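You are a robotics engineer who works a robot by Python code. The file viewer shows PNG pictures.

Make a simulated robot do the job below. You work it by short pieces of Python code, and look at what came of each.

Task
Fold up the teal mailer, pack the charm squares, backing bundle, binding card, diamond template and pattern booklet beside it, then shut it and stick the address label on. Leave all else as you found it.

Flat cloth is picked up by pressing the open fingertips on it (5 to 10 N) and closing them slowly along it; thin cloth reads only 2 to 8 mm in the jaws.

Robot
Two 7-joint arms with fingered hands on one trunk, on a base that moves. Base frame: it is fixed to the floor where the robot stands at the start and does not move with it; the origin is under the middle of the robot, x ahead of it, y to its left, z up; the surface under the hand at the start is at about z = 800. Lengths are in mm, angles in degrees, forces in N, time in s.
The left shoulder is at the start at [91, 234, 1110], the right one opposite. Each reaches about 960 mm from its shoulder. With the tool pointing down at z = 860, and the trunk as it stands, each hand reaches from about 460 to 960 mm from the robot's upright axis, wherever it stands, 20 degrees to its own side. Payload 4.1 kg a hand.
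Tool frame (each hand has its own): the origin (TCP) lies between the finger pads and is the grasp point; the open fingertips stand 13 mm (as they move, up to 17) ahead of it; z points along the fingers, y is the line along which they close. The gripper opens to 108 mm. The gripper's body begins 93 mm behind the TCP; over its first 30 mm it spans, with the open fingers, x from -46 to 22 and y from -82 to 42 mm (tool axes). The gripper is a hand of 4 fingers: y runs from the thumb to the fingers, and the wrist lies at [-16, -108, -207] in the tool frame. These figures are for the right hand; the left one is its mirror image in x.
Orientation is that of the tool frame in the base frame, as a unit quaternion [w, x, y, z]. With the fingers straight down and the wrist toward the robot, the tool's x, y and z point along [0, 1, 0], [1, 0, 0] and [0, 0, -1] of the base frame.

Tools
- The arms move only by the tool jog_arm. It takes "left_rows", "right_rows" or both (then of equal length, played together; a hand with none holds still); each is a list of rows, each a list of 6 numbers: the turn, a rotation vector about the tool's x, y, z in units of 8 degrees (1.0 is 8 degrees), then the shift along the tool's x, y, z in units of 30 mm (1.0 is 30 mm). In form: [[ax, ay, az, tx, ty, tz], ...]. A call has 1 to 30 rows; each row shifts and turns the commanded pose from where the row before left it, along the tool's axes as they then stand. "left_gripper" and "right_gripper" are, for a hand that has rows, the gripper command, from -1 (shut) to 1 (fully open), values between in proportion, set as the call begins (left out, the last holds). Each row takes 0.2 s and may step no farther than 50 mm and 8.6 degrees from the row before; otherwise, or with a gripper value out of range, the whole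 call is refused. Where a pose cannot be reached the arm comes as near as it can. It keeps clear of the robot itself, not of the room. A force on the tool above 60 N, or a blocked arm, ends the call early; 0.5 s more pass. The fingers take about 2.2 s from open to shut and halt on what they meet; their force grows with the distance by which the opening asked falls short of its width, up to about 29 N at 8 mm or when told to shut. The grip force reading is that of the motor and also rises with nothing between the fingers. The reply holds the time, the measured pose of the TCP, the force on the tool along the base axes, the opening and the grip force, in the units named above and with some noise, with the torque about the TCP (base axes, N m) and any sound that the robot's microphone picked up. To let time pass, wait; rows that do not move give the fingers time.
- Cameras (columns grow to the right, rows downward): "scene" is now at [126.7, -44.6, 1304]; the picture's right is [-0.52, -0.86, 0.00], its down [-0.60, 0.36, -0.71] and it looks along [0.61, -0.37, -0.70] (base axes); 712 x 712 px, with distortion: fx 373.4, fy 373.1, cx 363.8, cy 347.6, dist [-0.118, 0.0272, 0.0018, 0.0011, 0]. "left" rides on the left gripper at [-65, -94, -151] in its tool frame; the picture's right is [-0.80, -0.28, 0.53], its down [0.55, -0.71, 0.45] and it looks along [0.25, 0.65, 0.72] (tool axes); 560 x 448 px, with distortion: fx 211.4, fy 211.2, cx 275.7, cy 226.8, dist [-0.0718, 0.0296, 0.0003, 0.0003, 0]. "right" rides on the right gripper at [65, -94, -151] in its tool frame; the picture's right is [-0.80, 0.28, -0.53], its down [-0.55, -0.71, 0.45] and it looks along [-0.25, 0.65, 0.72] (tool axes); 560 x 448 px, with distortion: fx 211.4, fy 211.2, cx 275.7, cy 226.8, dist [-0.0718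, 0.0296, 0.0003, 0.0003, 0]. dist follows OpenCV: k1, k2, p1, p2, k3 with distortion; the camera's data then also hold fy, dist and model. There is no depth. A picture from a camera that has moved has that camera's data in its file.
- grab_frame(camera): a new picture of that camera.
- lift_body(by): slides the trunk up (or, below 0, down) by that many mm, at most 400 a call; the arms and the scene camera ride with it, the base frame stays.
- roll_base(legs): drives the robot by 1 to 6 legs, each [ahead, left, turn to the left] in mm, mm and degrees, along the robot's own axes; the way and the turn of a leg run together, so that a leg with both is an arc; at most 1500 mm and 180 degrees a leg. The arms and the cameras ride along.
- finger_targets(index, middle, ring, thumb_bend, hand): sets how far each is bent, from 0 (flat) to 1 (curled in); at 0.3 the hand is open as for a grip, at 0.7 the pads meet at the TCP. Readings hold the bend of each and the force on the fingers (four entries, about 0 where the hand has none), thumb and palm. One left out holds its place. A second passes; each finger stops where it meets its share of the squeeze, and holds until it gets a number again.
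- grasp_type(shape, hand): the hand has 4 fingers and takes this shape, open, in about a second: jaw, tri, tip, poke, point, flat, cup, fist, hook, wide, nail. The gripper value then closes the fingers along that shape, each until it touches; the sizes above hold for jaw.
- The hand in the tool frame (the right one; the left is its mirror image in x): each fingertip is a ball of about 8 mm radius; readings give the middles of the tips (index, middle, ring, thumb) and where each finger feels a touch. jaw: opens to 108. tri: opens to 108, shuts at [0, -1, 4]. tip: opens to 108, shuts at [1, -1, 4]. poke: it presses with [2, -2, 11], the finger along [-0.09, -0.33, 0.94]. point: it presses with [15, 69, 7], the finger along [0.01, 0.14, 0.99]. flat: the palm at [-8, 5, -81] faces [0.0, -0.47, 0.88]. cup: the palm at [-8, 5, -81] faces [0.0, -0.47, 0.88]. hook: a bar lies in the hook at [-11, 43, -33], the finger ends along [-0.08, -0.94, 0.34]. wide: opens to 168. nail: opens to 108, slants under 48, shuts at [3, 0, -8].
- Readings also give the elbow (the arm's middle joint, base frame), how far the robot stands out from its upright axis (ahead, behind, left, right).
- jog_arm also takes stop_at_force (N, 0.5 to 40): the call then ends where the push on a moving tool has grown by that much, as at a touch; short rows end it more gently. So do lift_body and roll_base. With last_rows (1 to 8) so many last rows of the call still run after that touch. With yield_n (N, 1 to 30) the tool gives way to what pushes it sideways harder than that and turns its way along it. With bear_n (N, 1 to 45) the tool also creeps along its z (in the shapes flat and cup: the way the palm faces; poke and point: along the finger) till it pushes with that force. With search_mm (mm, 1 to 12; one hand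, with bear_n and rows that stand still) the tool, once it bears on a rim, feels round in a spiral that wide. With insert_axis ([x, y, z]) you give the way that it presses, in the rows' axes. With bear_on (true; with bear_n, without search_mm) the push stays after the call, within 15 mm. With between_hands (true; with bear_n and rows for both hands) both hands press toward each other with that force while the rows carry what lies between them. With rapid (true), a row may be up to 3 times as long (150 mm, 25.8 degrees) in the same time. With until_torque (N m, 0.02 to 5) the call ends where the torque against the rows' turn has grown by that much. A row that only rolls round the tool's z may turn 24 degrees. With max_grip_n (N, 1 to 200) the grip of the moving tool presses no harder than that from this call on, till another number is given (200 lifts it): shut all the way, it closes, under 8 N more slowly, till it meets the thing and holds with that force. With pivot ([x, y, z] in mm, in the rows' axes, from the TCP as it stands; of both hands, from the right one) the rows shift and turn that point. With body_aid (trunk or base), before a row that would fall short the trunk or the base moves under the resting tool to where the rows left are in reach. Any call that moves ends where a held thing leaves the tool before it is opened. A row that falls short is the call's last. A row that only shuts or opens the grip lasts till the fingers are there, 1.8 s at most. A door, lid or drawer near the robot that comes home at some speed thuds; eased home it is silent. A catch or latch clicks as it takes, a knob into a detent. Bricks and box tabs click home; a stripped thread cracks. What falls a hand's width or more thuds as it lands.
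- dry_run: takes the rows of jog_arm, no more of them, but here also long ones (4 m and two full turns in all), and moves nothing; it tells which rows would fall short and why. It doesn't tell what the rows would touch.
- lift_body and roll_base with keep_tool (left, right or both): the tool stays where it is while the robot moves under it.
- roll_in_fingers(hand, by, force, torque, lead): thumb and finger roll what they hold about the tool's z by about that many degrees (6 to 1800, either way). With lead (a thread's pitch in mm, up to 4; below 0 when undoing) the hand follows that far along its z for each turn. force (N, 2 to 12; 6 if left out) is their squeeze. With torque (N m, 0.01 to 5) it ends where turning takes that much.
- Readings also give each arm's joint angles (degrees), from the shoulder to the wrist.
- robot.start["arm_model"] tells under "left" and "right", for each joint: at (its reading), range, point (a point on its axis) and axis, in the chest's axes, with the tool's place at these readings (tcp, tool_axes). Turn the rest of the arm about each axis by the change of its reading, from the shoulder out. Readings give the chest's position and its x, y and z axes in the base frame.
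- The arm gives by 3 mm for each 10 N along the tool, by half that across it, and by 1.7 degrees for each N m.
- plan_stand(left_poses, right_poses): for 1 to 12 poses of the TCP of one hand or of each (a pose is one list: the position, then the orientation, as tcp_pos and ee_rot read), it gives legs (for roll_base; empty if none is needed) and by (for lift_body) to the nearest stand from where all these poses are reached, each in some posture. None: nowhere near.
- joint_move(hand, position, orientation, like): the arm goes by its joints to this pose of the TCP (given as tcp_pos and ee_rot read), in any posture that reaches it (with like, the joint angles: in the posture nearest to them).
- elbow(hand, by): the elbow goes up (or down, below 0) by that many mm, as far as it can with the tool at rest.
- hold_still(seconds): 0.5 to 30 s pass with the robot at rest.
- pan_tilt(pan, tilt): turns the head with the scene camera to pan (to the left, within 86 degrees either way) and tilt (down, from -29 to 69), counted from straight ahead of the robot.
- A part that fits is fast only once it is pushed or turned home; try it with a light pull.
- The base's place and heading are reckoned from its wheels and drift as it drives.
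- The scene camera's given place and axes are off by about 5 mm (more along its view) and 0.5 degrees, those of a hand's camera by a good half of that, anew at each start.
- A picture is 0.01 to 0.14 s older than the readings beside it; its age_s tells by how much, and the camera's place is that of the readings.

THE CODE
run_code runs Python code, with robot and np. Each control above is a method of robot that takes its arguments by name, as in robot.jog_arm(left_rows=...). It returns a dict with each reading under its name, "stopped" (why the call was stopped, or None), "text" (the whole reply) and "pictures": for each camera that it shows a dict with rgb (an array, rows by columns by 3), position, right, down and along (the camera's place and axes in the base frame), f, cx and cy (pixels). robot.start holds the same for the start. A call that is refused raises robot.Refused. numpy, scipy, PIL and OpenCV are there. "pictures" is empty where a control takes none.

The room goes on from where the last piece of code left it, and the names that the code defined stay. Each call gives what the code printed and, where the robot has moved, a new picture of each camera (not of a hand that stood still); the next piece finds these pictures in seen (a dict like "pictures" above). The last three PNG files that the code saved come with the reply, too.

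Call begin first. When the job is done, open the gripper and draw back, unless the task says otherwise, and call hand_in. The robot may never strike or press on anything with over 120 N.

Request:
begin()

```text
The code runs in /workdir/runs/start0.
time: 0.0
left_tcp_pos: [572.8, 116.3, 1018.0]
left_ee_rot: [-0.002, 0.708, 0.707, 0.0]
left_contact_force: [-0.3, 0.6, 0.0]
left_moment: [0.0, 0.01, 0.0]
left_gripper_width: 107.6
left_finger_force: 0.0
left_shape: jaw
left_bend: [0.3, 0.3, 0.3, 0.3]
left_finger forces: [0.0, 0.0, 0.0, 0.0, 0.0, 0.0]
left_fingertips: [[-9.2, 60.8, 4.0], [9.4, 60.2, 3.7], [27.9, 62.4, 0.2], [6.9, -60.7, 1.4]]
left_joint angles: [77.5, 55.7, -54.1, 133.7, 63.6, -100.6, 87.8]
left_elbow: [402.8, 461.9, 1125.1]
right_tcp_pos: [496.3, -347.0, 1006.8]
right_ee_rot: [-0.001, 0.707, 0.707, 0.0]
right_contact_force: [0.0, 0.4, 0.2]
right_moment: [0.0, 0.03, 0.01]
right_gripper_width: 107.7
right_finger_force: 0.1
right_shape: jaw
right_bend: [0.3, 0.3, 0.3, 0.3]
right_finger forces: [0.0, 0.0, 0.0, 0.0, 0.1, 0.1]
right_fingertips: [[9.0, 61.5, 3.6], [-10.1, 62.8, 4.2], [-27.7, 62.1, -0.3], [-6.9, -60.7, 1.1]]
right_joint angles: [33.8, 85.0, -4.7, 121.8, -102.1, 86.7, -138.3]
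right_elbow: [191.5, -606.6, 1100.2]
trunk travel left (down, up): [-600.0, 340.0]
robot x, y, heading: [-1.7, 1.0, -0.1]
stands out: [654.0, 289.0, 530.0, 684.0]
chest position: [4.4, -0.5, 1093.1]
chest axes: [[1.0, 0.0, -0.0035], [0.0, 1.0, 0.001], [0.0035, -0.001, 1.0]]
head pan, tilt: [-31.0, 44.6]
at 0 s; pictures: scene, right, left
```

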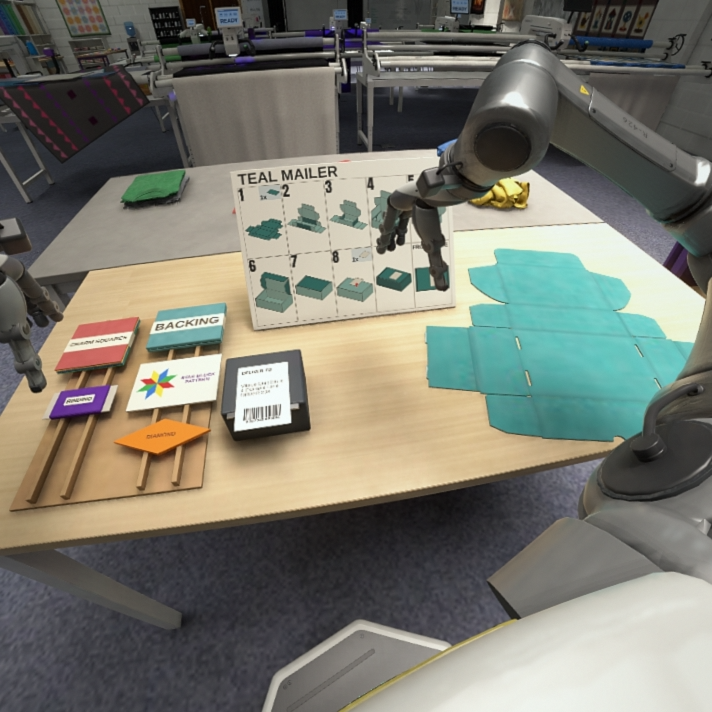

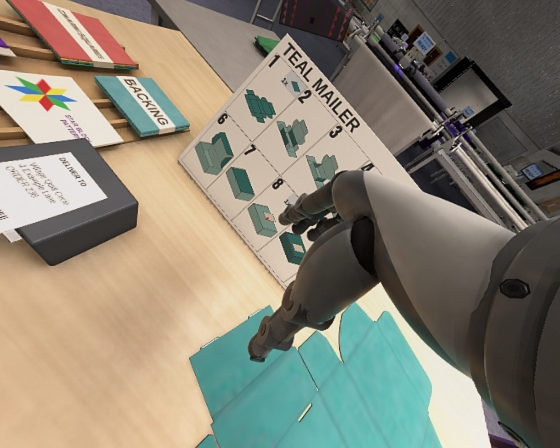

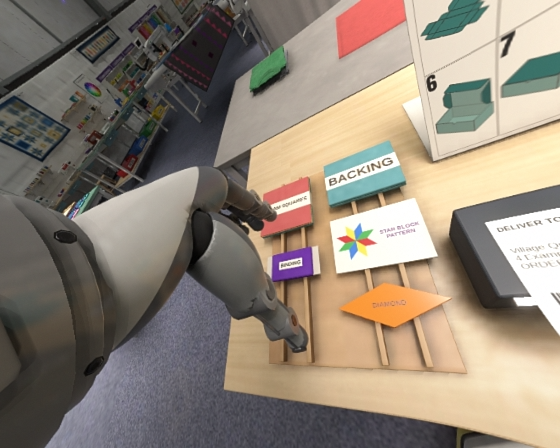

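```python
import os, cv2, json
from PIL import Image
print(os.getcwd(), os.listdir('.'))
print(robot.start.keys())
for k,v in robot.start['pictures'].items():
    print(k, {a:(b if a!='rgb' else b.shape) for a,b in v.items()})
print(json.dumps(robot.start['arm_model'], default=str))
print([m for m in dir(robot) if not m.startswith('_')])
im=robot.start['pictures']['scene']['rgb']
Image.fromarray(im[140:340,220:470]).resize((1000,800),Image.LANCZOS).save('a.png')
Image.fromarray(im[230:460,410:712]).resize((1208,920),Image.LANCZOS).save('b.png')
Image.fromarray(im[290:520,0:330]).resize((1320,920),Image.LANCZOS).save('c.png')
```

```text
/workdir/runs/start0 ['now.json', '.link', '.new', '.mark', '.shown', 'printed.txt', 'pics']
dict_keys(['stopped', 'text', 'time', 'left_tcp_pos', 'left_ee_rot', 'left_contact_force', 'left_moment', 'left_gripper_width', 'left_finger_force', 'left_shape', 'left_bend', 'left_finger forces', 'left_fingertips', 'left_joint angles', 'left_elbow', 'right_tcp_pos', 'right_ee_rot', 'right_contact_force', 'right_moment', 'right_gripper_width', 'right_finger_force', 'right_shape', 'right_bend', 'right_finger forces', 'right_fingertips', 'right_joint angles', 'right_elbow', 'trunk travel left (down, up)', 'robot x, y, heading', 'stands out', 'chest position', 'chest axes', 'head pan, tilt', 'pictures', 'arm_model'])
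scene {'position': array([ 126.7,  -44.6, 1304. ]), 'right': array([-0.5158, -0.8567,  0.001 ]), 'down': array([-0.6043,  0.363 , -0.7093]), 'along': array([ 0.6073, -0.3664, -0.7049]), 'f': 373.4, 'cx': 363.8, 'cy': 347.6, 'fy': 373.1, 'dist': array([-0.118 ,  0.0272,  0.0018,  0.0011,  0.    ]), 'model': 'radial', 'age_s': 0.035, 'rgb': (712, 712, 3)}
right {'position': array([ 402.6, -282.8, 1158.8]), 'right': array([ 0.2833, -0.7993,  0.53  ]), 'down': array([-0.706 , -0.5478, -0.4487]), 'along': array([ 0.649 , -0.2471, -0.7196]), 'f': 211.4, 'cx': 275.7, 'cy': 226.8, 'fy': 211.2, 'dist': array([-0.0718,  0.0296,  0.0003,  0.0003,  0.    ]), 'model': 'radial', 'age_s': 0.029, 'rgb': (448, 560, 3)}
left {'position': array([ 477.8,   52.3, 1170.5]), 'right': array([-0.2839, -0.7972, -0.5327]), 'down': array([-0.7058,  0.5498, -0.4467]), 'along': array([ 0.649 ,  0.2492, -0.7188]), 'f': 211.4, 'cx': 275.7, 'cy': 226.8, 'fy': 211.2, 'dist': array([-0.0718,  0.0296,  0.0003,  0.0003,  0.    ]), 'model': 'radial', 'age_s': 0.038, 'rgb': (448, 560, 3)}
{"left": {"at": [77.54, 55.71, -54.07, 133.73, 63.57, -100.6, 87.79], "range": [[-66.0, 170.0], [-23.0, 147.0], [-147.0, 147.0], [2.0, 144.0], [-164.0, 164.0], [-115.0, 115.0], [-172.0, 172.0]], "point": [[66.1, 166.7, 0.4], [87.3, 235.3, 16.7], [175.1, 309.4, 19.5], [399.3, 458.8, 34.3], [421.6, 353.6, 58.5], [455.1, 135.6, 136.2], [488.4, 135.6, 92.5]], "axis": [[0.001, -0.9556, -0.2946], [0.2125, -0.2876, 0.9339], [-0.7639, -0.6449, -0.0248], [0.1855, -0.1826, -0.9655], [0.0815, 0.9821, -0.17], [-0.7944, -0.039, -0.6062], [-0.6067, 0.0007, 0.7949]], "slides": [false, false, false, false, false, false, false], "tcp": [564.5, 119.3, -70.1], "tool_axes": [[0.0, 1.0, -0.0009], [1.0, 0.0, 0.0061], [0.0061, -0.0009, -1.0]]}, "right":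 {"at": [33.82, 84.99, -4.74, 121.79, -102.1, 86.73, -138.35], "range": [[-66.0, 170.0], [-23.0, 147.0], [-147.0, 147.0], [2.0, 144.0], [-164.0, 164.0], [-115.0, 115.0], [-172.0, 172.0]], "point": [[66.1, -164.6, 0.7], [78.2, -237.1, 4.3], [102.4, -349.3, 1.5], [186.2, -605.8, 9.5], [272.6, -558.9, 59.5], [379.0, -361.2, 124.4], [412.4, -361.2, 80.7]], "axis": [[-0.001, -0.955, 0.2965], [-0.8289, -0.165, -0.5345], [0.2104, -0.9773, -0.0245], [-0.4481, -0.1187, 0.8861], [0.6277, 0.664, 0.4063], [-0.5285, 0.7467, -0.4038], [0.6064, -0.0008, -0.7951]], "slides": [false, false, false, false, false, false, false], "tcp": [488.4, -345.2, -81.9], "tool_axes": [[-0.0001, 1.0, -0.001], [1.0, 0.0001, 0.0058], [0.0058, -0.001, -1.0]]}}
['Refused', 'start']
at 0 s; pictures: a.png, b.png, c.png
```

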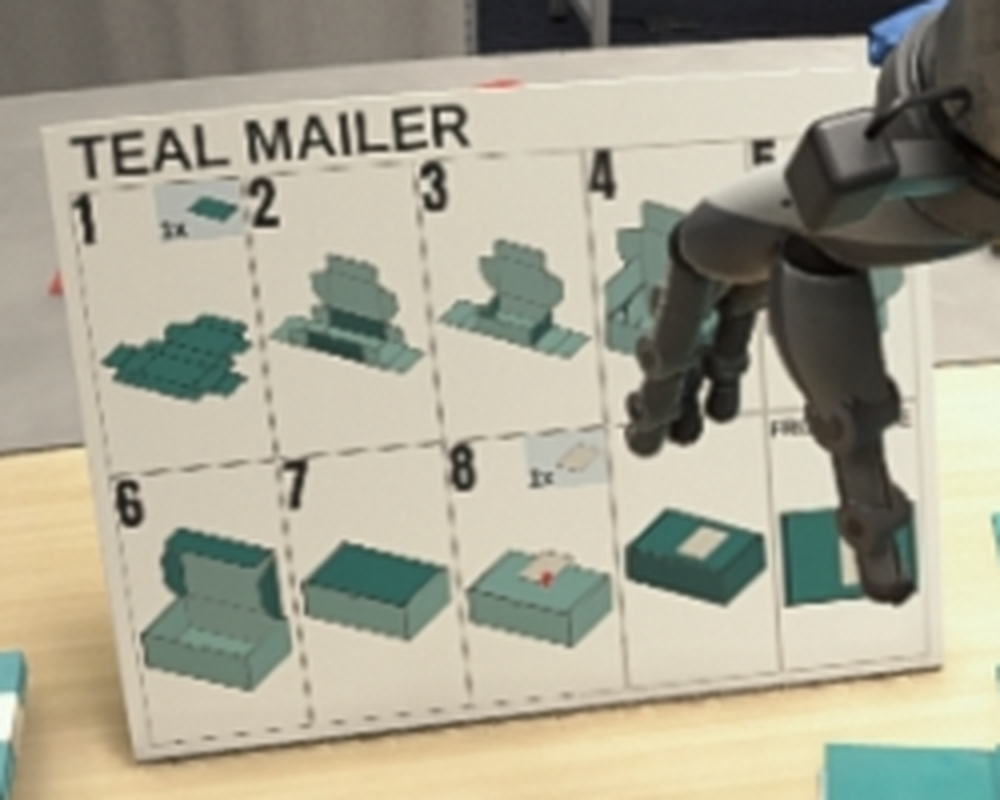

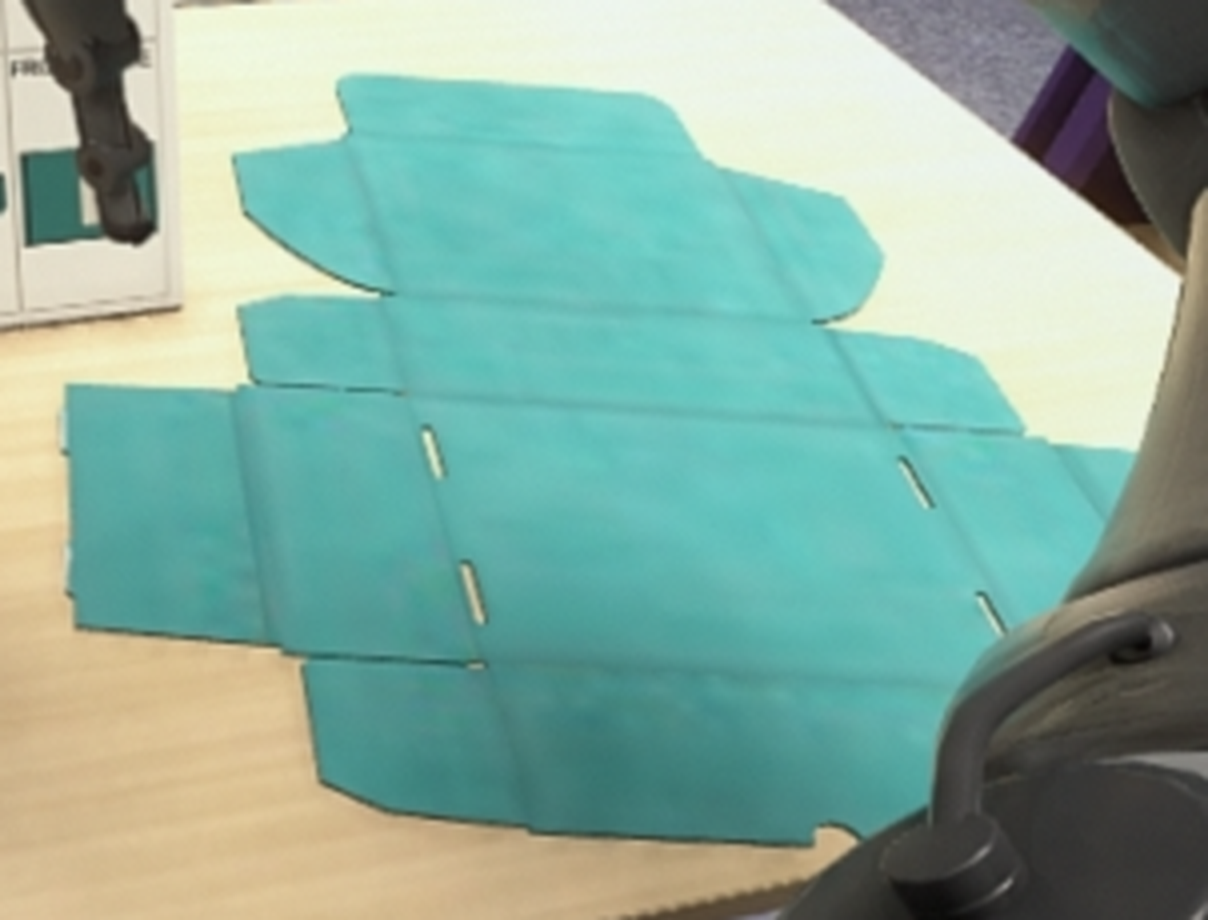

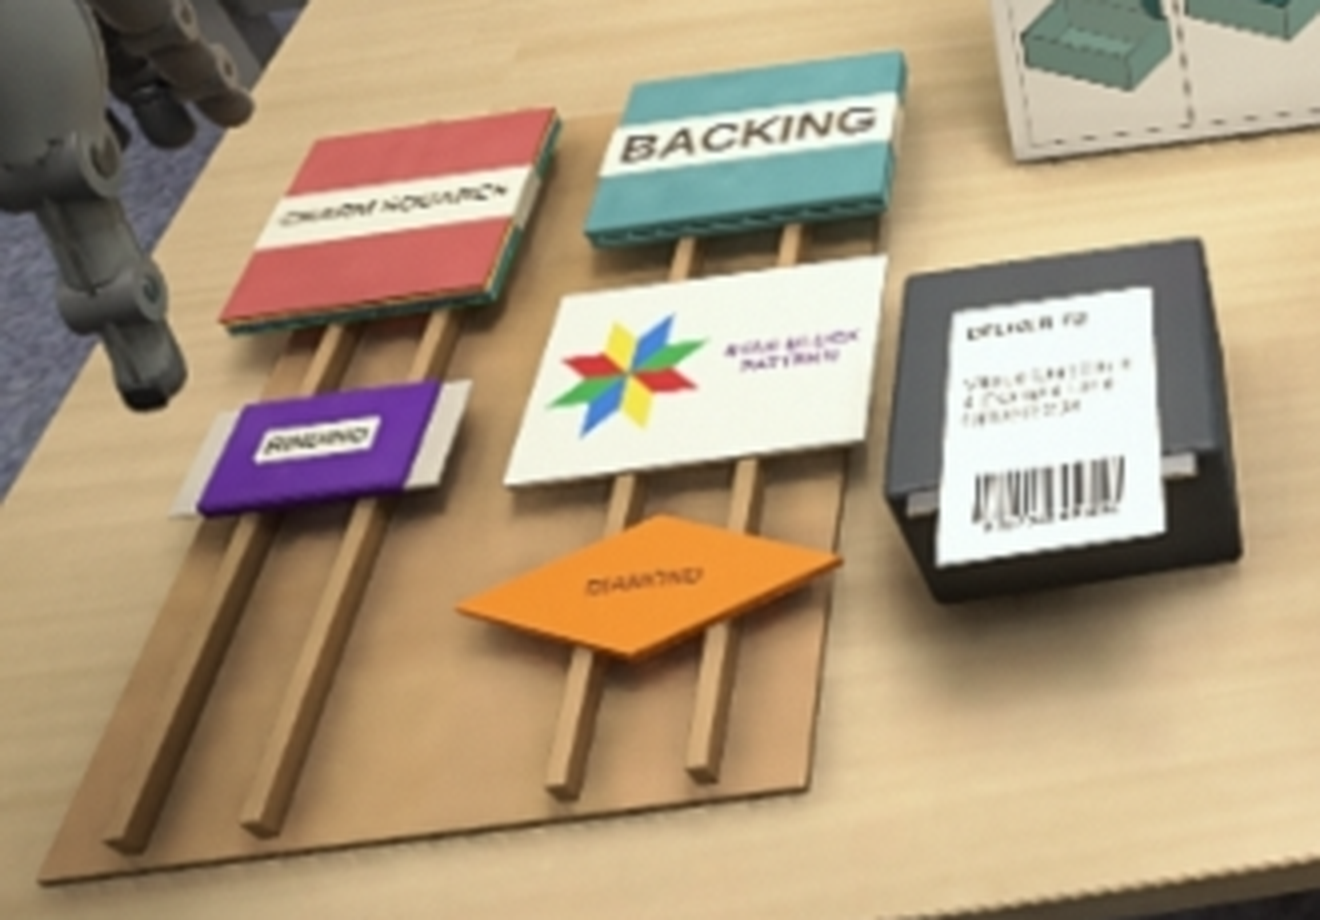

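```python
src = r'''
import numpy as np, cv2, time
from PIL import Image, ImageDraw
from scipy.spatial.transform import Rotation as Rot, Slerp
np.set_printoptions(precision=1, suppress=True, linewidth=160)
def Kmat(c): return np.array([[c['f'],0,c['cx']],[0,c.get('fy',c['f']),c['cy']],[0,0,1.]])
def Rc(c): return np.array([c['right'],c['down'],c['along']],float)
def ray(c,uv):
    p=cv2.undistortPointsIter(np.array(uv,float).reshape(-1,1,2),Kmat(c),np.array(c['dist'],float),None,None,(3,60,1e-9)).reshape(-1,2)
    d=np.c_[p,np.ones(len(p))]@Rc(c)
    return d/np.linalg.norm(d,axis=1,keepdims=True)
def onz(c,uv,z=800):
    d=ray(c,uv); p=np.array(c['position'],float)
    r=p+d*((z-p[2])/d[:,2])[:,None]
    return r[0] if np.ndim(uv)==1 else r
def onplane(c,uv,p0,n):
    d=ray(c,uv); p=np.array(c['position'],float); n=np.array(n,float)
    r=p+d*(((np.array(p0,float)-p)@n)/(d@n))[:,None]
    return r[0] if np.ndim(uv)==1 else r
def proj(c,P):
    Q=(np.array(P,float).reshape(-1,3)-c['position'])@Rc(c).T
    uv,_=cv2.projectPoints(Q,np.zeros(3),np.zeros(3),Kmat(c),np.array(c['dist'],float))
    uv=uv.reshape(-1,2)
    r2=(Q[:,0]**2+Q[:,1]**2)/np.maximum(Q[:,2],1e-6)**2
    uv[(Q[:,2]<=1)|(r2>6)]=-1e4
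    return uv[0] if np.ndim(P)==1 else uv
def tri(obs):
    A=np.zeros((3,3));b=np.zeros(3);L=[]
    for c,uv in obs:
        d=ray(c,uv)[0];M=np.eye(3)-np.outer(d,d);A+=M;b+=M@c['position'];L.append((M,c['position']))
    x=np.linalg.solve(A,b)
    return x,[round(float(np.linalg.norm(M@(x-p))),1) for M,p in L]
def ortho(c,x0,x1,y0,y1,z=800,s=2.0,name=None,grid=50):
    # top view: up=+x, left=+y
    xs=np.arange(x1,x0,-1/s); ys=np.arange(y1,y0,-1/s)
    X,Y=np.meshgrid(xs,ys,indexing='ij')
    uv=proj(c,np.c_[X.ravel(),Y.ravel(),np.full(X.size,z)]).reshape(X.shape+(2,)).astype(np.float32)
    im=cv2.remap(np.ascontiguousarray(c['rgb']),uv[...,0],uv[...,1],cv2.INTER_CUBIC)
    I=Image.fromarray(im)
    if grid:
        D=ImageDraw.Draw(I,'RGBA')
        for x in np.arange(np.ceil(x0/grid)*grid,x1,grid):
            r=(x1-x)*s; D.line([(0,r),(I.width,r)],fill=(255,0,0,60)); D.text((2,r),'%d'%x,fill=(255,0,0,255))
        for y in np.arange(np.ceil(y0/grid)*grid,y1,grid):
            r=(y1-y)*s; D.line([(r,0),(r,I.height)],fill=(255,0,0,60)); D.text((r+2,2),'%d'%y,fill=(255,0,0,255))
    if name: I.save(name)
    return I
def crop(c,u0,v0,u1,v1,s=4,name='a.png',pts=None,tick=20,lines=None,gam=1.0):
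    rgb=c['rgb'] if isinstance(c,dict) else c
    a=rgb[v0:v1,u0:u1]
    if gam!=1: a=(255*(a/255.)**gam).astype(np.uint8)
    I=Image.fromarray(a).resize((int(a.shape[1]*s),int(a.shape[0]*s)),Image.LANCZOS)
    D=ImageDraw.Draw(I,'RGBA')
    f=lambda u,v:((u-u0+.5)*s,(v-v0+.5)*s)
    if tick:
        for u in range((u0+tick-1)//tick*tick,u1,tick):
            x=f(u,0)[0]; D.line([(x,0),(x,8)],fill=(255,0,0,255)); D.text((x+2,8),str(u),fill=(255,0,0,255))
        for v in range((v0+tick-1)//tick*tick,v1,tick):
            y=f(0,v)[1]; D.line([(0,y),(8,y)],fill=(255,0,0,255)); D.text((10,y-4),str(v),fill=(255,0,0,255))
    if pts is not None:
        for p in pts:
            u,v=proj(c,np.array(p,float)) if len(p)==3 else p
            x,y=f(u,v); D.ellipse([x-3,y-3,x+3,y+3],outline=(255,0,255,255))
    if lines is not None:
        for L in lines:
            L=np.array(L,float); Q=np.concatenate([np.linspace(L[i],L[i+1],8) for i in range(len(L)-1)])
            uv=proj(c,Q)
            for i in range(len(uv)-1):
                if uv[i,0]>-5000 and uv[i+1,0]>-5000: D.line([f(*uv[i]),f(*uv[i+1])],fill=(255,0,255,200))
    if name: I.save(name)
    return I
def q2R(q): return Rot.from_quat([q[1],q[2],q[3],q[0]]).as_matrix()
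def R2q(R):
    x,y,z,w=Rot.from_matrix(R).as_quat(); return [float(w),float(x),float(y),float(z)]
def rv(axis,deg):
    a=np.array(axis,float); return Rot.from_rotvec(a/np.linalg.norm(a)*np.radians(deg)).as_matrix()
def Rzy(z,y):
    z=np.array(z,float);z/=np.linalg.norm(z);y=np.array(y,float);y-=z*(y@z);y/=np.linalg.norm(y)
    return np.array([np.cross(y,z),y,z]).T
DOWN=Rzy([0,0,-1],[1,0,0])
'''
open('/workdir/h1.py','w').write(src); exec(src)
S0=robot.start['pictures']
ortho(S0['scene'],100,1100,-1000,400,800,0.9,'a.png',100)
ortho(S0['right'],100,1100,-1000,400,800,0.9,'b.png',100)
ortho(S0['left'],100,1100,-1000,400,800,0.9,'c.png',100)
```

```text
at 0 s; pictures: a.png, b.png, c.png
```

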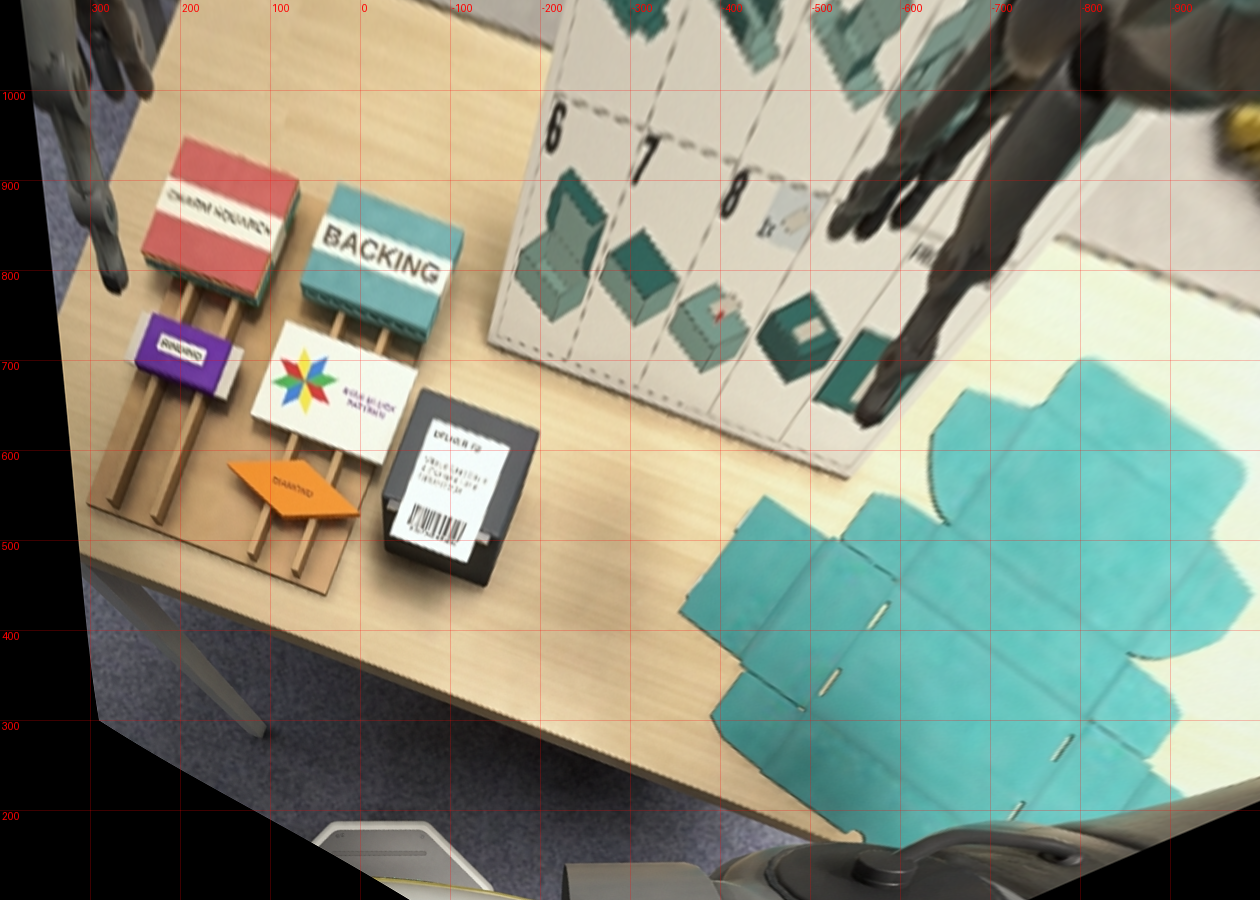

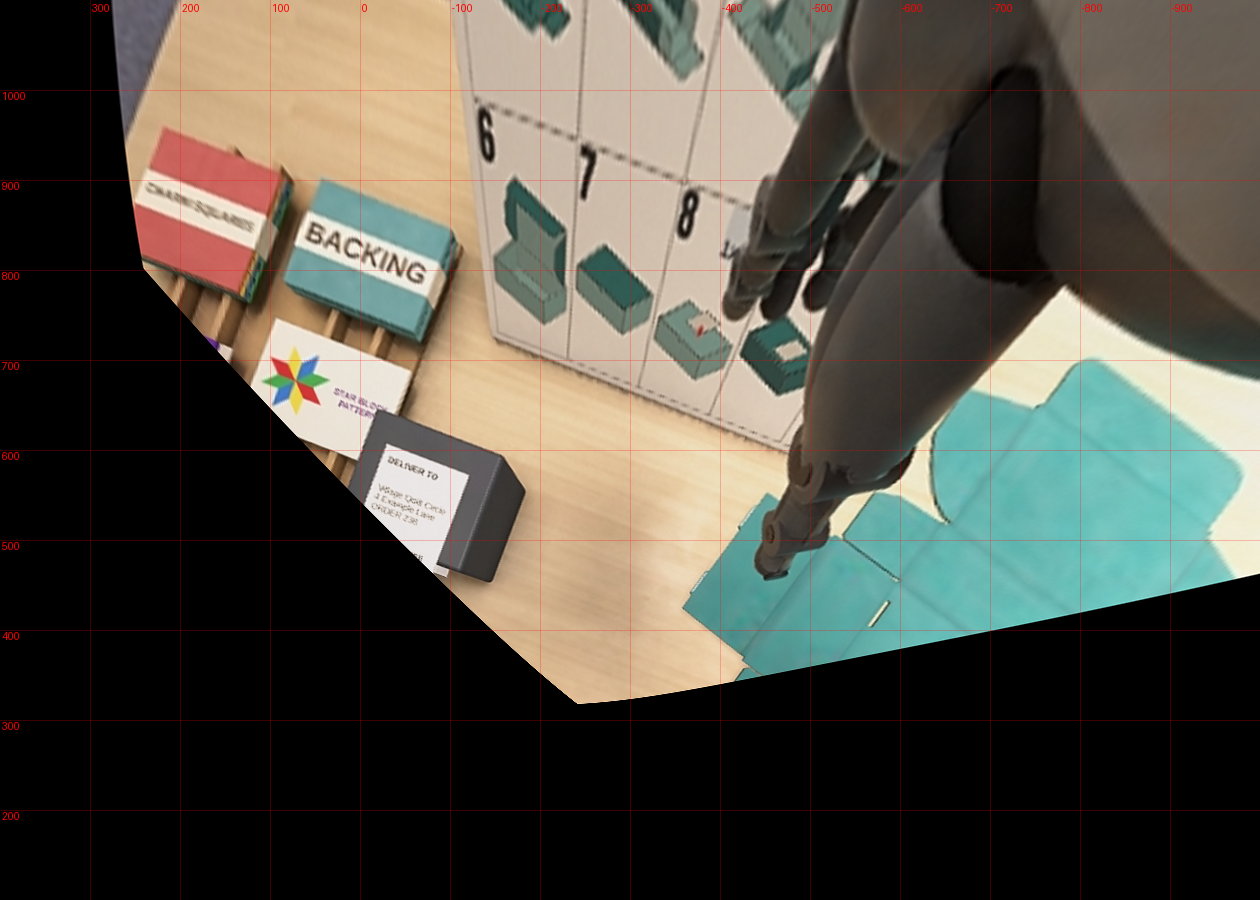

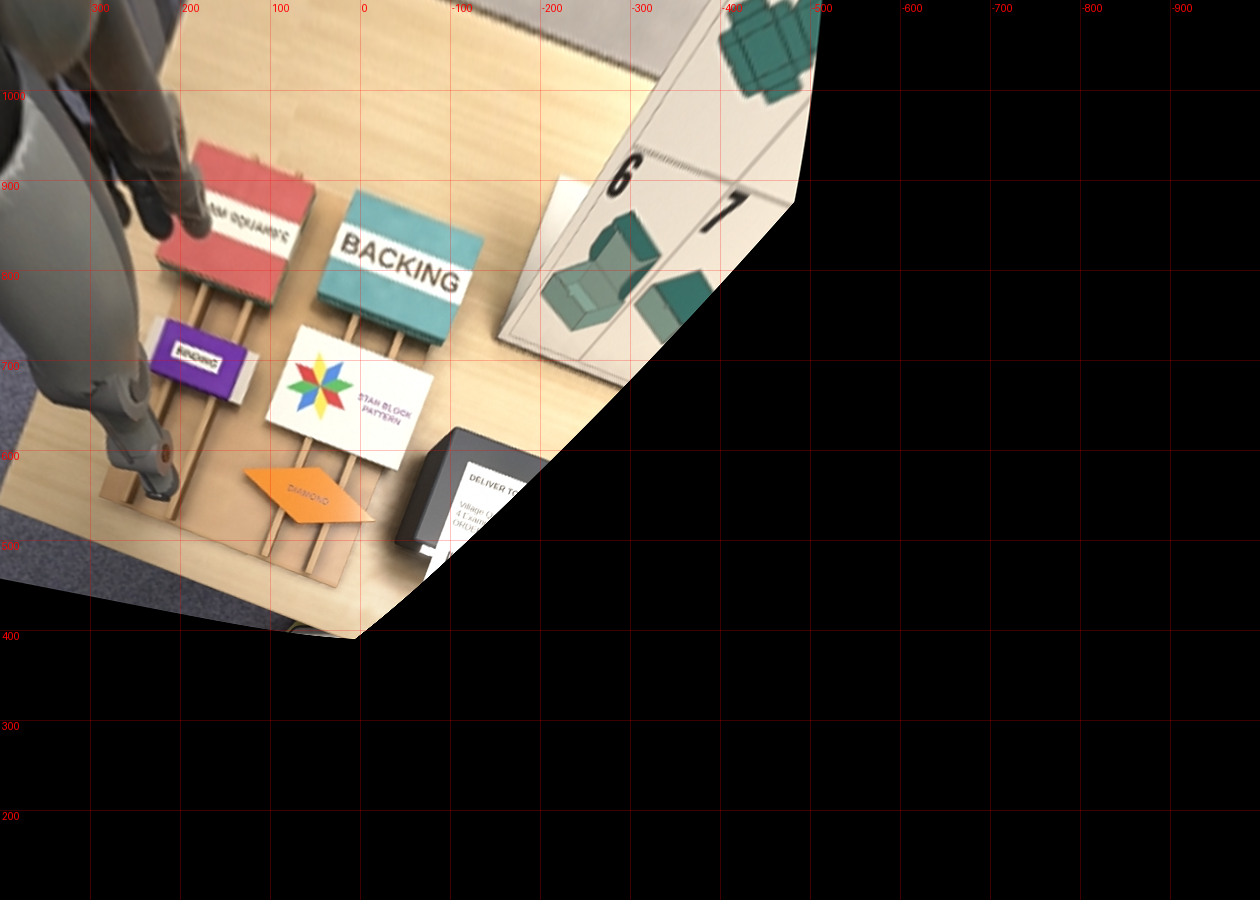

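```python
src = r'''
ST=dict(robot.start) if 'ST' not in globals() else ST
def upd(r):
    for k,v in r.items():
        if k not in('pictures',): ST[k]=v
    return r
def P(h): return np.array(ST[h+'_tcp_pos'],float)
def RR(h): return q2R(ST[h+'_ee_rot'])
def F(h): return np.array(ST[h+'_contact_force'],float)
def tips(h): return P(h)+np.array(ST[h+'_fingertips'])@RR(h).T
def rows_for(p0,R0,way,step=25.,astep=6.,n=None):
    rows=[];p=np.array(p0,float);R=R0
    for i,(p1,R1) in enumerate(way):
        p1=np.array(p1,float); R1=R if R1 is None else R1
        w=Rot.from_matrix(R.T@R1).as_rotvec()
        k=n[i] if n is not None else max(1,int(np.ceil(max(np.linalg.norm(p1-p)/step,np.degrees(np.linalg.norm(w))/astep)-1e-6)))
        d=(p1-p)/k; dR=Rot.from_rotvec(w/k).as_matrix()
        for j in range(k):
            rows.append([float(x) for x in np.r_[np.degrees(w/k)/8,R.T@d/30]]); R=R@dR
        p=p1
    return rows
def nrows(p0,R0,way,step,astep):
    out=[];p=np.array(p0,float);R=R0
    for p1,R1 in way:
        R1=R if R1 is None else R1
        a=np.degrees(np.linalg.norm(Rot.from_matrix(R.T@R1).as_rotvec()))
        out.append(max(1,int(np.ceil(max(np.linalg.norm(np.array(p1)-p)/step,a/astep)-1e-6)))); p=np.array(p1,float);R=R1
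    return out
def brief(h,extra=''):
    print('%s t=%.1f p=%s F=%s w=%.1f ff=%s J=%s %s'%(h[0].upper(),ST['time'],P(h),F(h),ST[h+'_gripper_width'],np.array(ST[h+'_finger forces']),np.round(ST[h+'_joint angles']).astype(int),extra))
def sounds(r):
    for l in r['text'].split('\n'):
        if any(w in l.lower() for w in('sound','click','thud','heard','short','crack')): print('   >>',l)
def call(name,**kw):
    r=upd(getattr(robot,name)(**kw)); sounds(r)
    if r.get('stopped'): print('   STOP:',r['stopped'])
    return r
def path(h,way,step=25.,astep=6.,quiet=False,grip=None,**kw):
    rows=rows_for(P(h),RR(h),way,step,astep)
    if grip is not None: kw[h+'_gripper']=grip
    for i in range(0,len(rows),30):
        r=call('jog_arm',**{h+'_rows':rows[i:i+30]},**kw)
        if r.get('stopped'): break
    if not quiet:
        Rl=[w[1] for w in way if w[1] is not None]
        ea=np.degrees(np.linalg.norm(Rot.from_matrix(RR(h).T@Rl[-1]).as_rotvec())) if Rl else 0
        brief(h,'err=%s %.1fdeg'%(P(h)-way[-1][0],ea))
    return r
def move(h,p,R=None,**kw): return path(h,[(np.array(p,float),R)],**kw)
def rel(h,d,**kw): return path(h,[(P(h)+np.array(d,float),None)],**kw)
def dry(h,way,step=45.,astep=8.):
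    rows=rows_for(P(h),RR(h),way,n=[1]*len(way))
    r=robot.dry_run(**{h+'_rows':rows}); print(r['text'][:900]); return r
def grab(cam):
    r=robot.grab_frame(camera=cam); upd(r); return r['pictures'][cam]
'''
open('/workdir/h2.py','w').write(src); exec(src)
r=dry('right',[(np.array([420,-520,1100.]),DOWN)])
r=move('right',[420,-520,1100],DOWN)
print(r['text'])
r=call('pan_tilt',pan=-32,tilt=28)
c=r['pictures']['scene'] if r['pictures'] else grab('scene')
crop(c,200,230,500,470,4,'a.png')
```

```text
every row is in reach
right fingertips at the last pose, as now bent (base frame): [[479.0, -510.0, 1097.0], [480.0, -529.0, 1097.0], [480.0, -547.0, 1101.0], [357.0, -526.0, 1099.0]]
R t=2.9 p=[ 419.1 -519.2 1100.2] F=[ 0.5 -1.  -0.9] w=107.7 ff=[0.  0.  0.  0.  0.1 0.1] J=[   0   84   47  104  -92  100 -170] err=[-0.9  0.8  0.2] 0.1deg
time: 2.9
left_tcp_pos: [572.9, 116.0, 1018.3]
left_ee_rot: [-0.002, 0.708, 0.707, 0.0]
left_contact_force: [0.3, 0.7, -0.4]
left_moment: [-0.03, 0.0, 0.02]
left_gripper_width: 107.6
left_finger_force: 0.0
left_shape: jaw
left_bend: [0.3, 0.3, 0.3, 0.3]
left_finger forces: [0.0, 0.0, 0.1, 0.0, 0.0, 0.0]
left_fingertips: [[-9.2, 60.8, 4.0], [9.4, 60.2, 3.7], [27.9, 62.4, 0.2], [6.9, -60.7, 1.4]]
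left_joint angles: [77.6, 55.7, -54.1, 133.6, 63.6, -100.6, 87.6]
left_elbow: [402.8, 461.9, 1125.1]
right_tcp_pos: [419.1, -519.2, 1100.2]
right_ee_rot: [-0.001, 0.707, 0.707, 0.0]
right_contact_force: [0.5, -1.0, -0.9]
right_moment: [0.01, 0.0, -0.02]
right_gripper_width: 107.7
right_finger_force: 0.0
right_shape: jaw
right_bend: [0.3, 0.3, 0.3, 0.3]
right_finger forces: [0.0, 0.0, 0.0, 0.0, 0.1, 0.1]
right_fingertips: [[9.0, 61.5, 3.6], [-10.1, 62.8, 4.2], [-27.7, 62.1, -0.3], [-6.9, -60.7, 1.1]]
right_joint angles: [-0.4, 83.6, 47.1, 104.3, -92.5, 100.5, -170.3]
right_elbow: [89.5, -619.9, 1071.2]
right joints allow a turn about the tool's z of: [360.0, 0.0]
trunk travel left (down, up): [-600.0, 340.0]
robot x, y, heading: [-1.7, 1.0, -0.1]
stands out: [654.0, 289.0, 529.0, 688.0]
chest position: [3.8, -0.8, 1093.1]
chest axes: [[1.0, 0.0, -0.003], [0.0001, 1.0, 0.0014], [0.003, -0.0014, 1.0]]
head pan, tilt: [-31.0, 44.6]
at 4 s; pictures: scene, right, a.png
```

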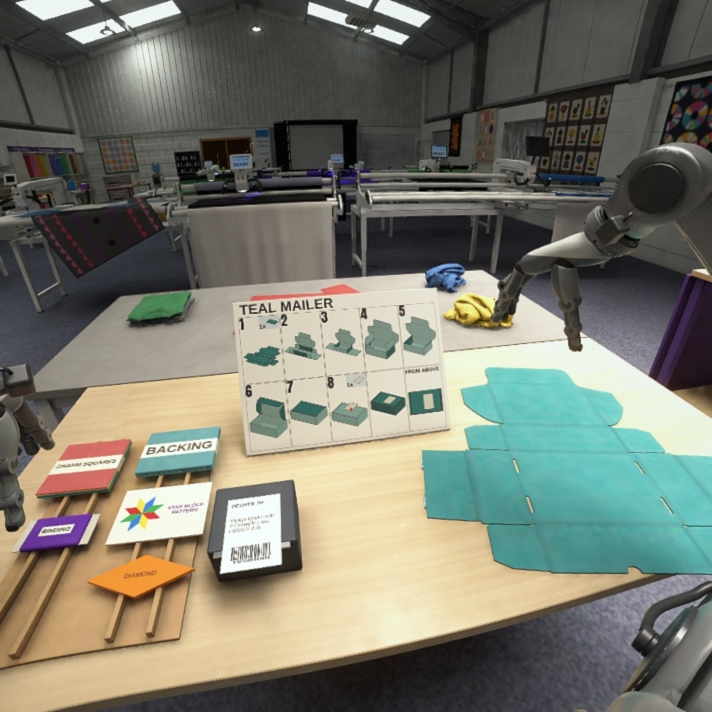

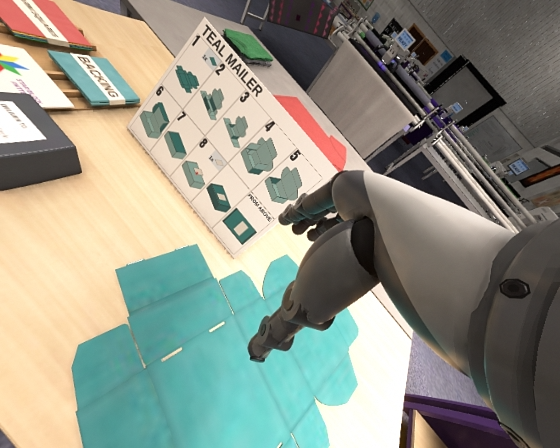

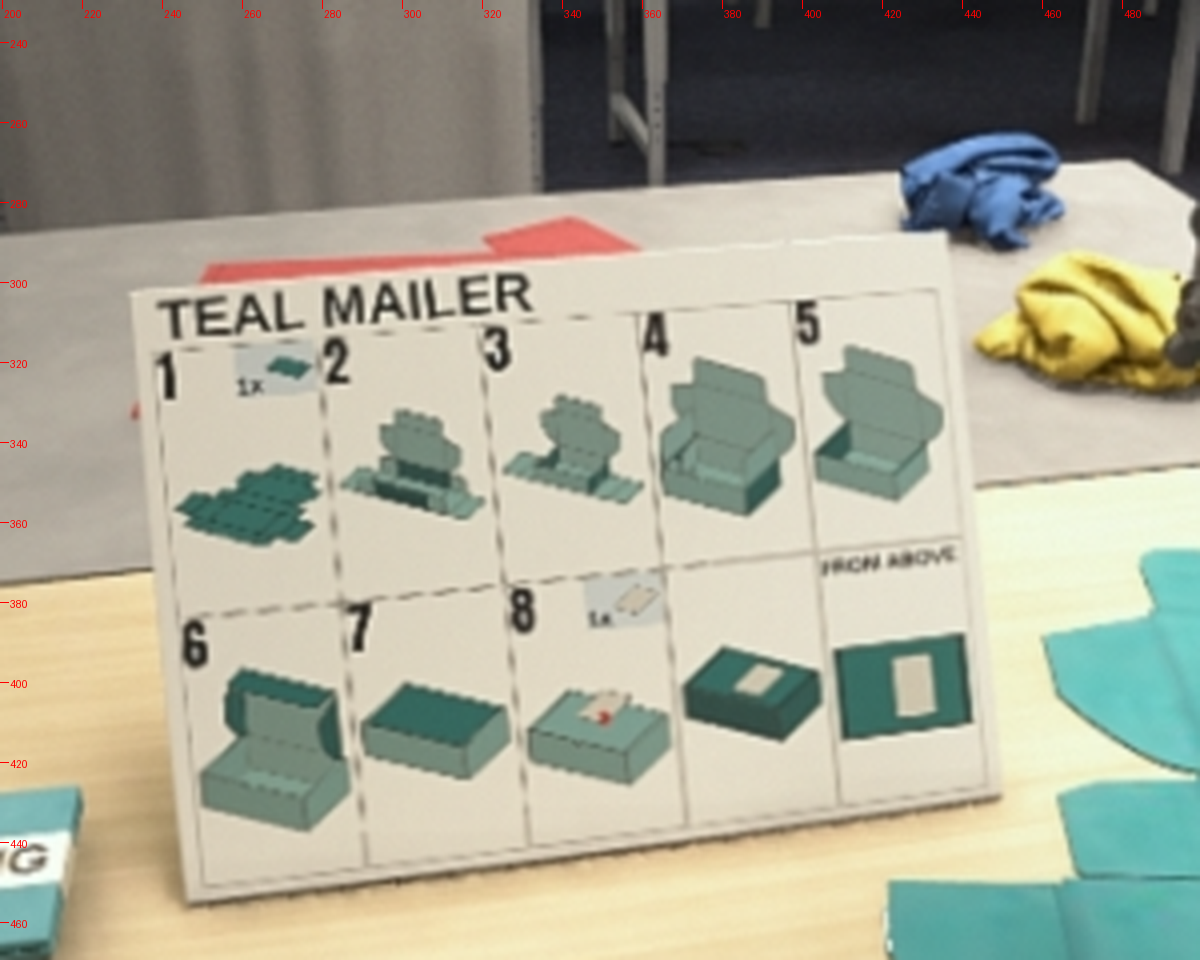

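```python
CARD0=c
r=move('right',[480,-330,1080],DOWN)
ims=[]
for pan,tilt in[(-86,45),(-65,45),(70,45)]:
    r=call('pan_tilt',pan=pan,tilt=tilt); cc=r['pictures']['scene'] if r['pictures'] else grab('scene'); ims.append(cc)
Image.fromarray(np.hstack([i['rgb'] for i in ims[:2]])).save('a.png')
ortho(ims[1],-400,1000,-1700,-200,800,0.8,'b.png',100)
```

```text
R t=6.2 p=[ 478.7 -330.5 1082.3] F=[0.5 0.1 0.3] w=107.7 ff=[0.1 0.1 0.  0.  0.1 0. ] J=[   1  128   13  118  -73   52 -141] err=[-1.3 -0.5  2.3] 0.3deg
at 12 s; pictures: scene, right, a.png, b.png
```

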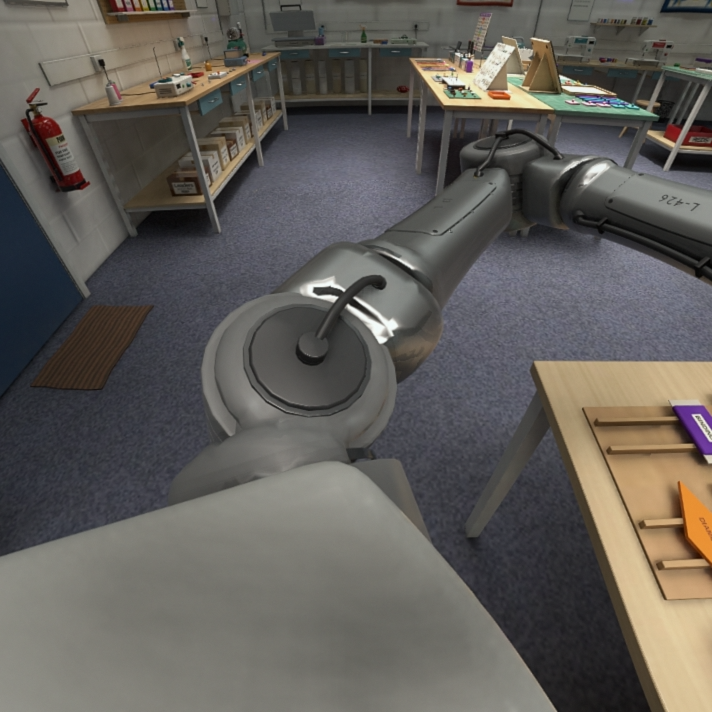

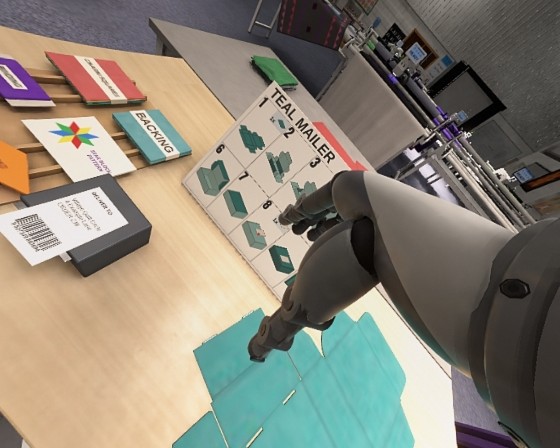

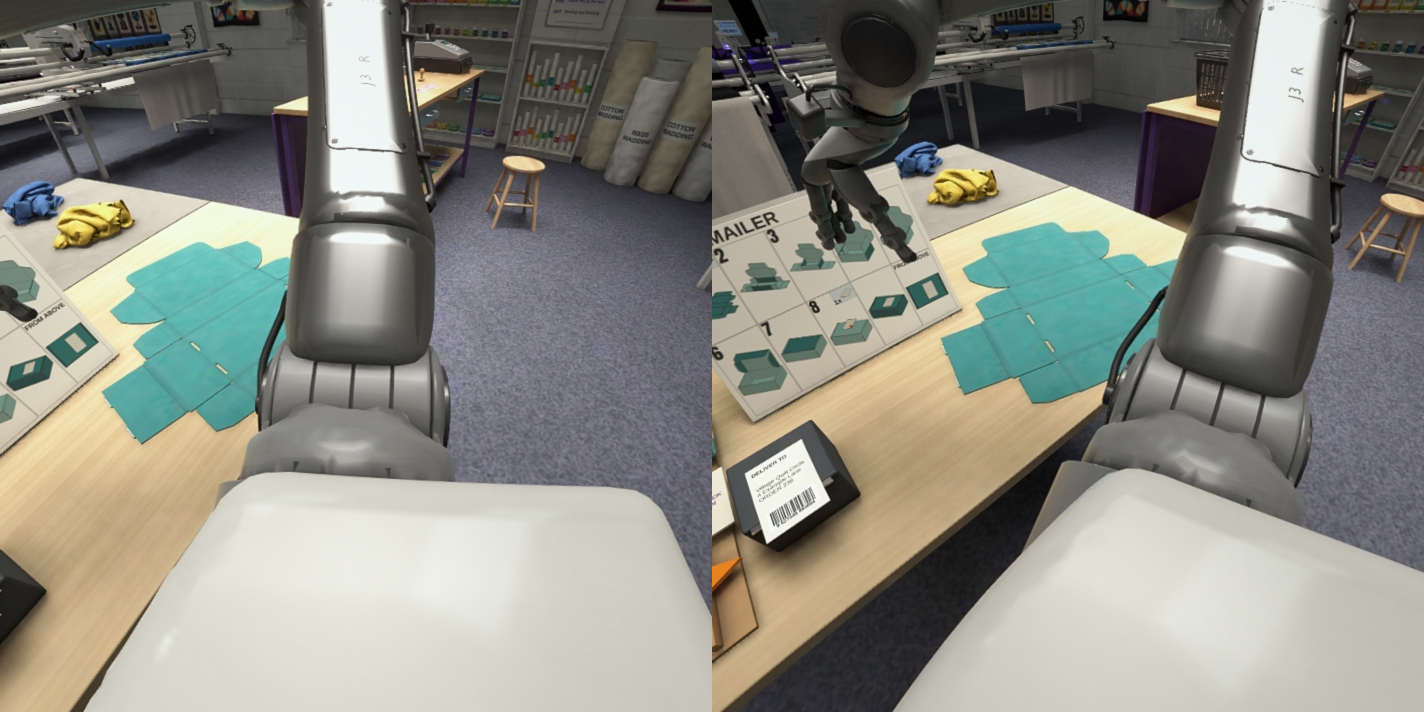

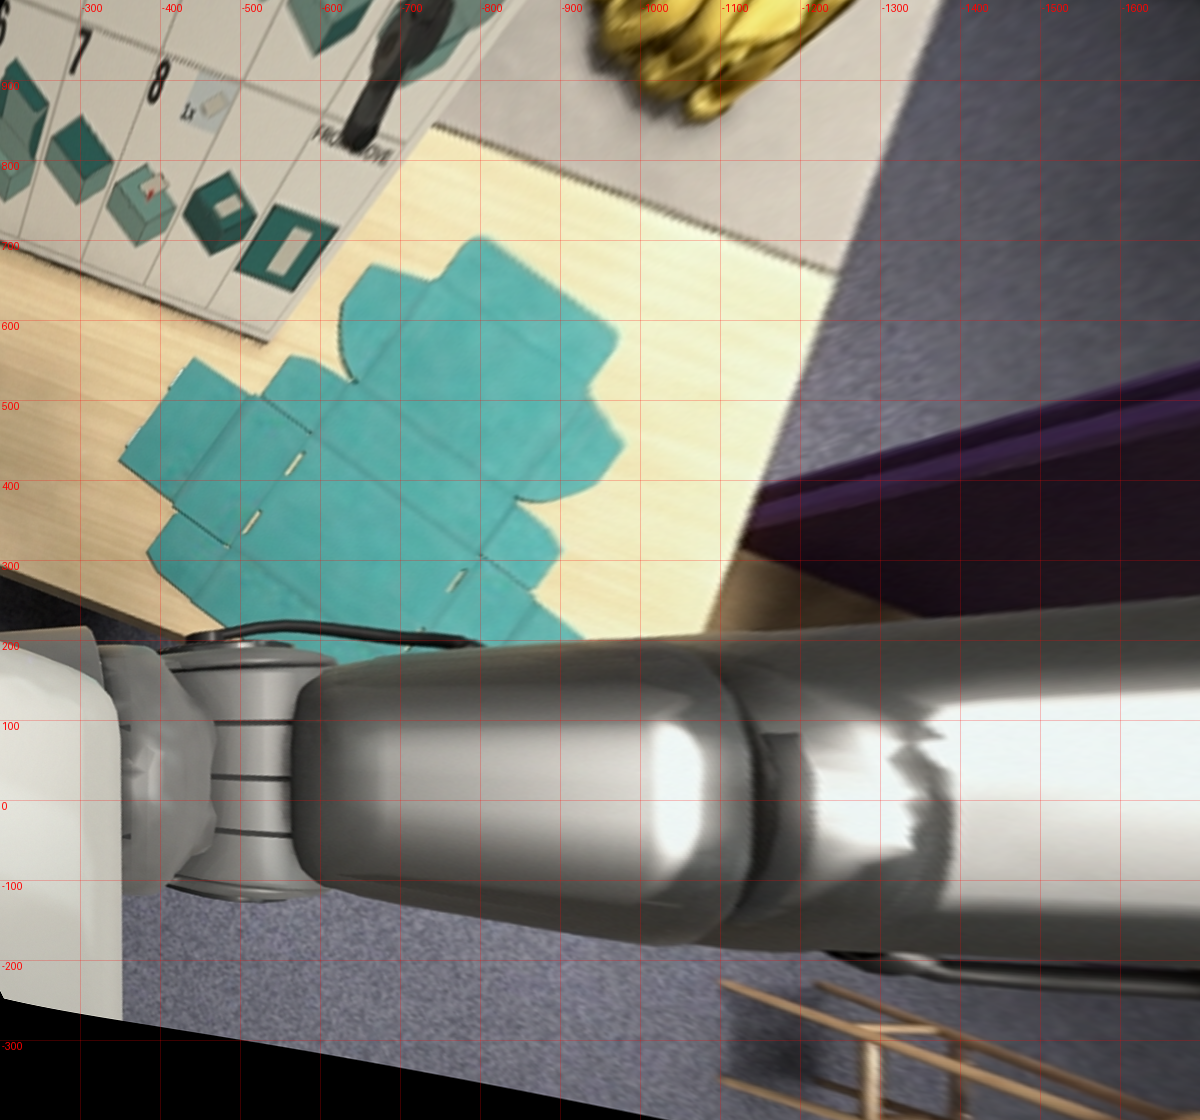

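```python
r=call('roll_base',legs=[[-181,-302,0],[0,0,-36]])
print(ST['robot x, y, heading'])
r=call('pan_tilt',pan=0,tilt=48)
print(r['text'])
```

```text
[-177.2, -300.2, -35.3]
time: 17.5
left_tcp_pos: [358.6, -532.6, 1020.3]
left_ee_rot: [-0.001, 0.888, 0.46, 0.0]
left_contact_force: [0.7, 0.5, 0.3]
left_moment: [-0.03, -0.02, 0.01]
left_gripper_width: 107.6
left_finger_force: 0.0
left_shape: jaw
left_bend: [0.3, 0.3, 0.3, 0.3]
left_finger forces: [0.0, 0.0, 0.0, 0.1, 0.1, 0.0]
left_fingertips: [[-9.2, 60.8, 4.0], [9.4, 60.2, 3.7], [27.9, 62.4, 0.2], [6.9, -60.7, 1.4]]
left_joint angles: [77.6, 55.6, -54.1, 133.6, 63.6, -100.6, 87.7]
left_elbow: [417.1, -159.8, 1125.5]
right_tcp_pos: [24.5, -844.2, 1081.4]
right_ee_rot: [0.002, 0.888, 0.459, -0.001]
right_contact_force: [-0.3, -0.1, -0.3]
right_moment: [0.02, 0.01, 0.02]
right_gripper_width: 107.7
right_finger_force: 0.0
right_shape: jaw
right_bend: [0.3, 0.3, 0.3, 0.3]
right_finger forces: [0.1, 0.0, 0.1, 0.1, 0.1, 0.0]
right_fingertips: [[9.0, 61.5, 3.6], [-10.1, 62.8, 4.2], [-27.7, 62.1, -0.3], [-6.9, -60.7, 1.1]]
right_joint angles: [1.0, 127.6, 12.7, 117.8, -73.3, 52.1, -141.3]
right_elbow: [-406.0, -795.0, 1333.0]
trunk travel left (down, up): [-600.0, 340.0]
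robot x, y, heading: [-177.1, -300.2, -35.3]
stands out: [654.0, 289.0, 530.0, 624.0]
chest position: [-174.1, -301.6, 1093.5]
chest axes: [[0.8172, -0.5764, -0.0032], [0.5764, 0.8172, 0.0007], [0.0022, -0.0024, 1.0]]
head pan, tilt: [-0.1, 48.0]
at 18 s; pictures: scene, right, left
```

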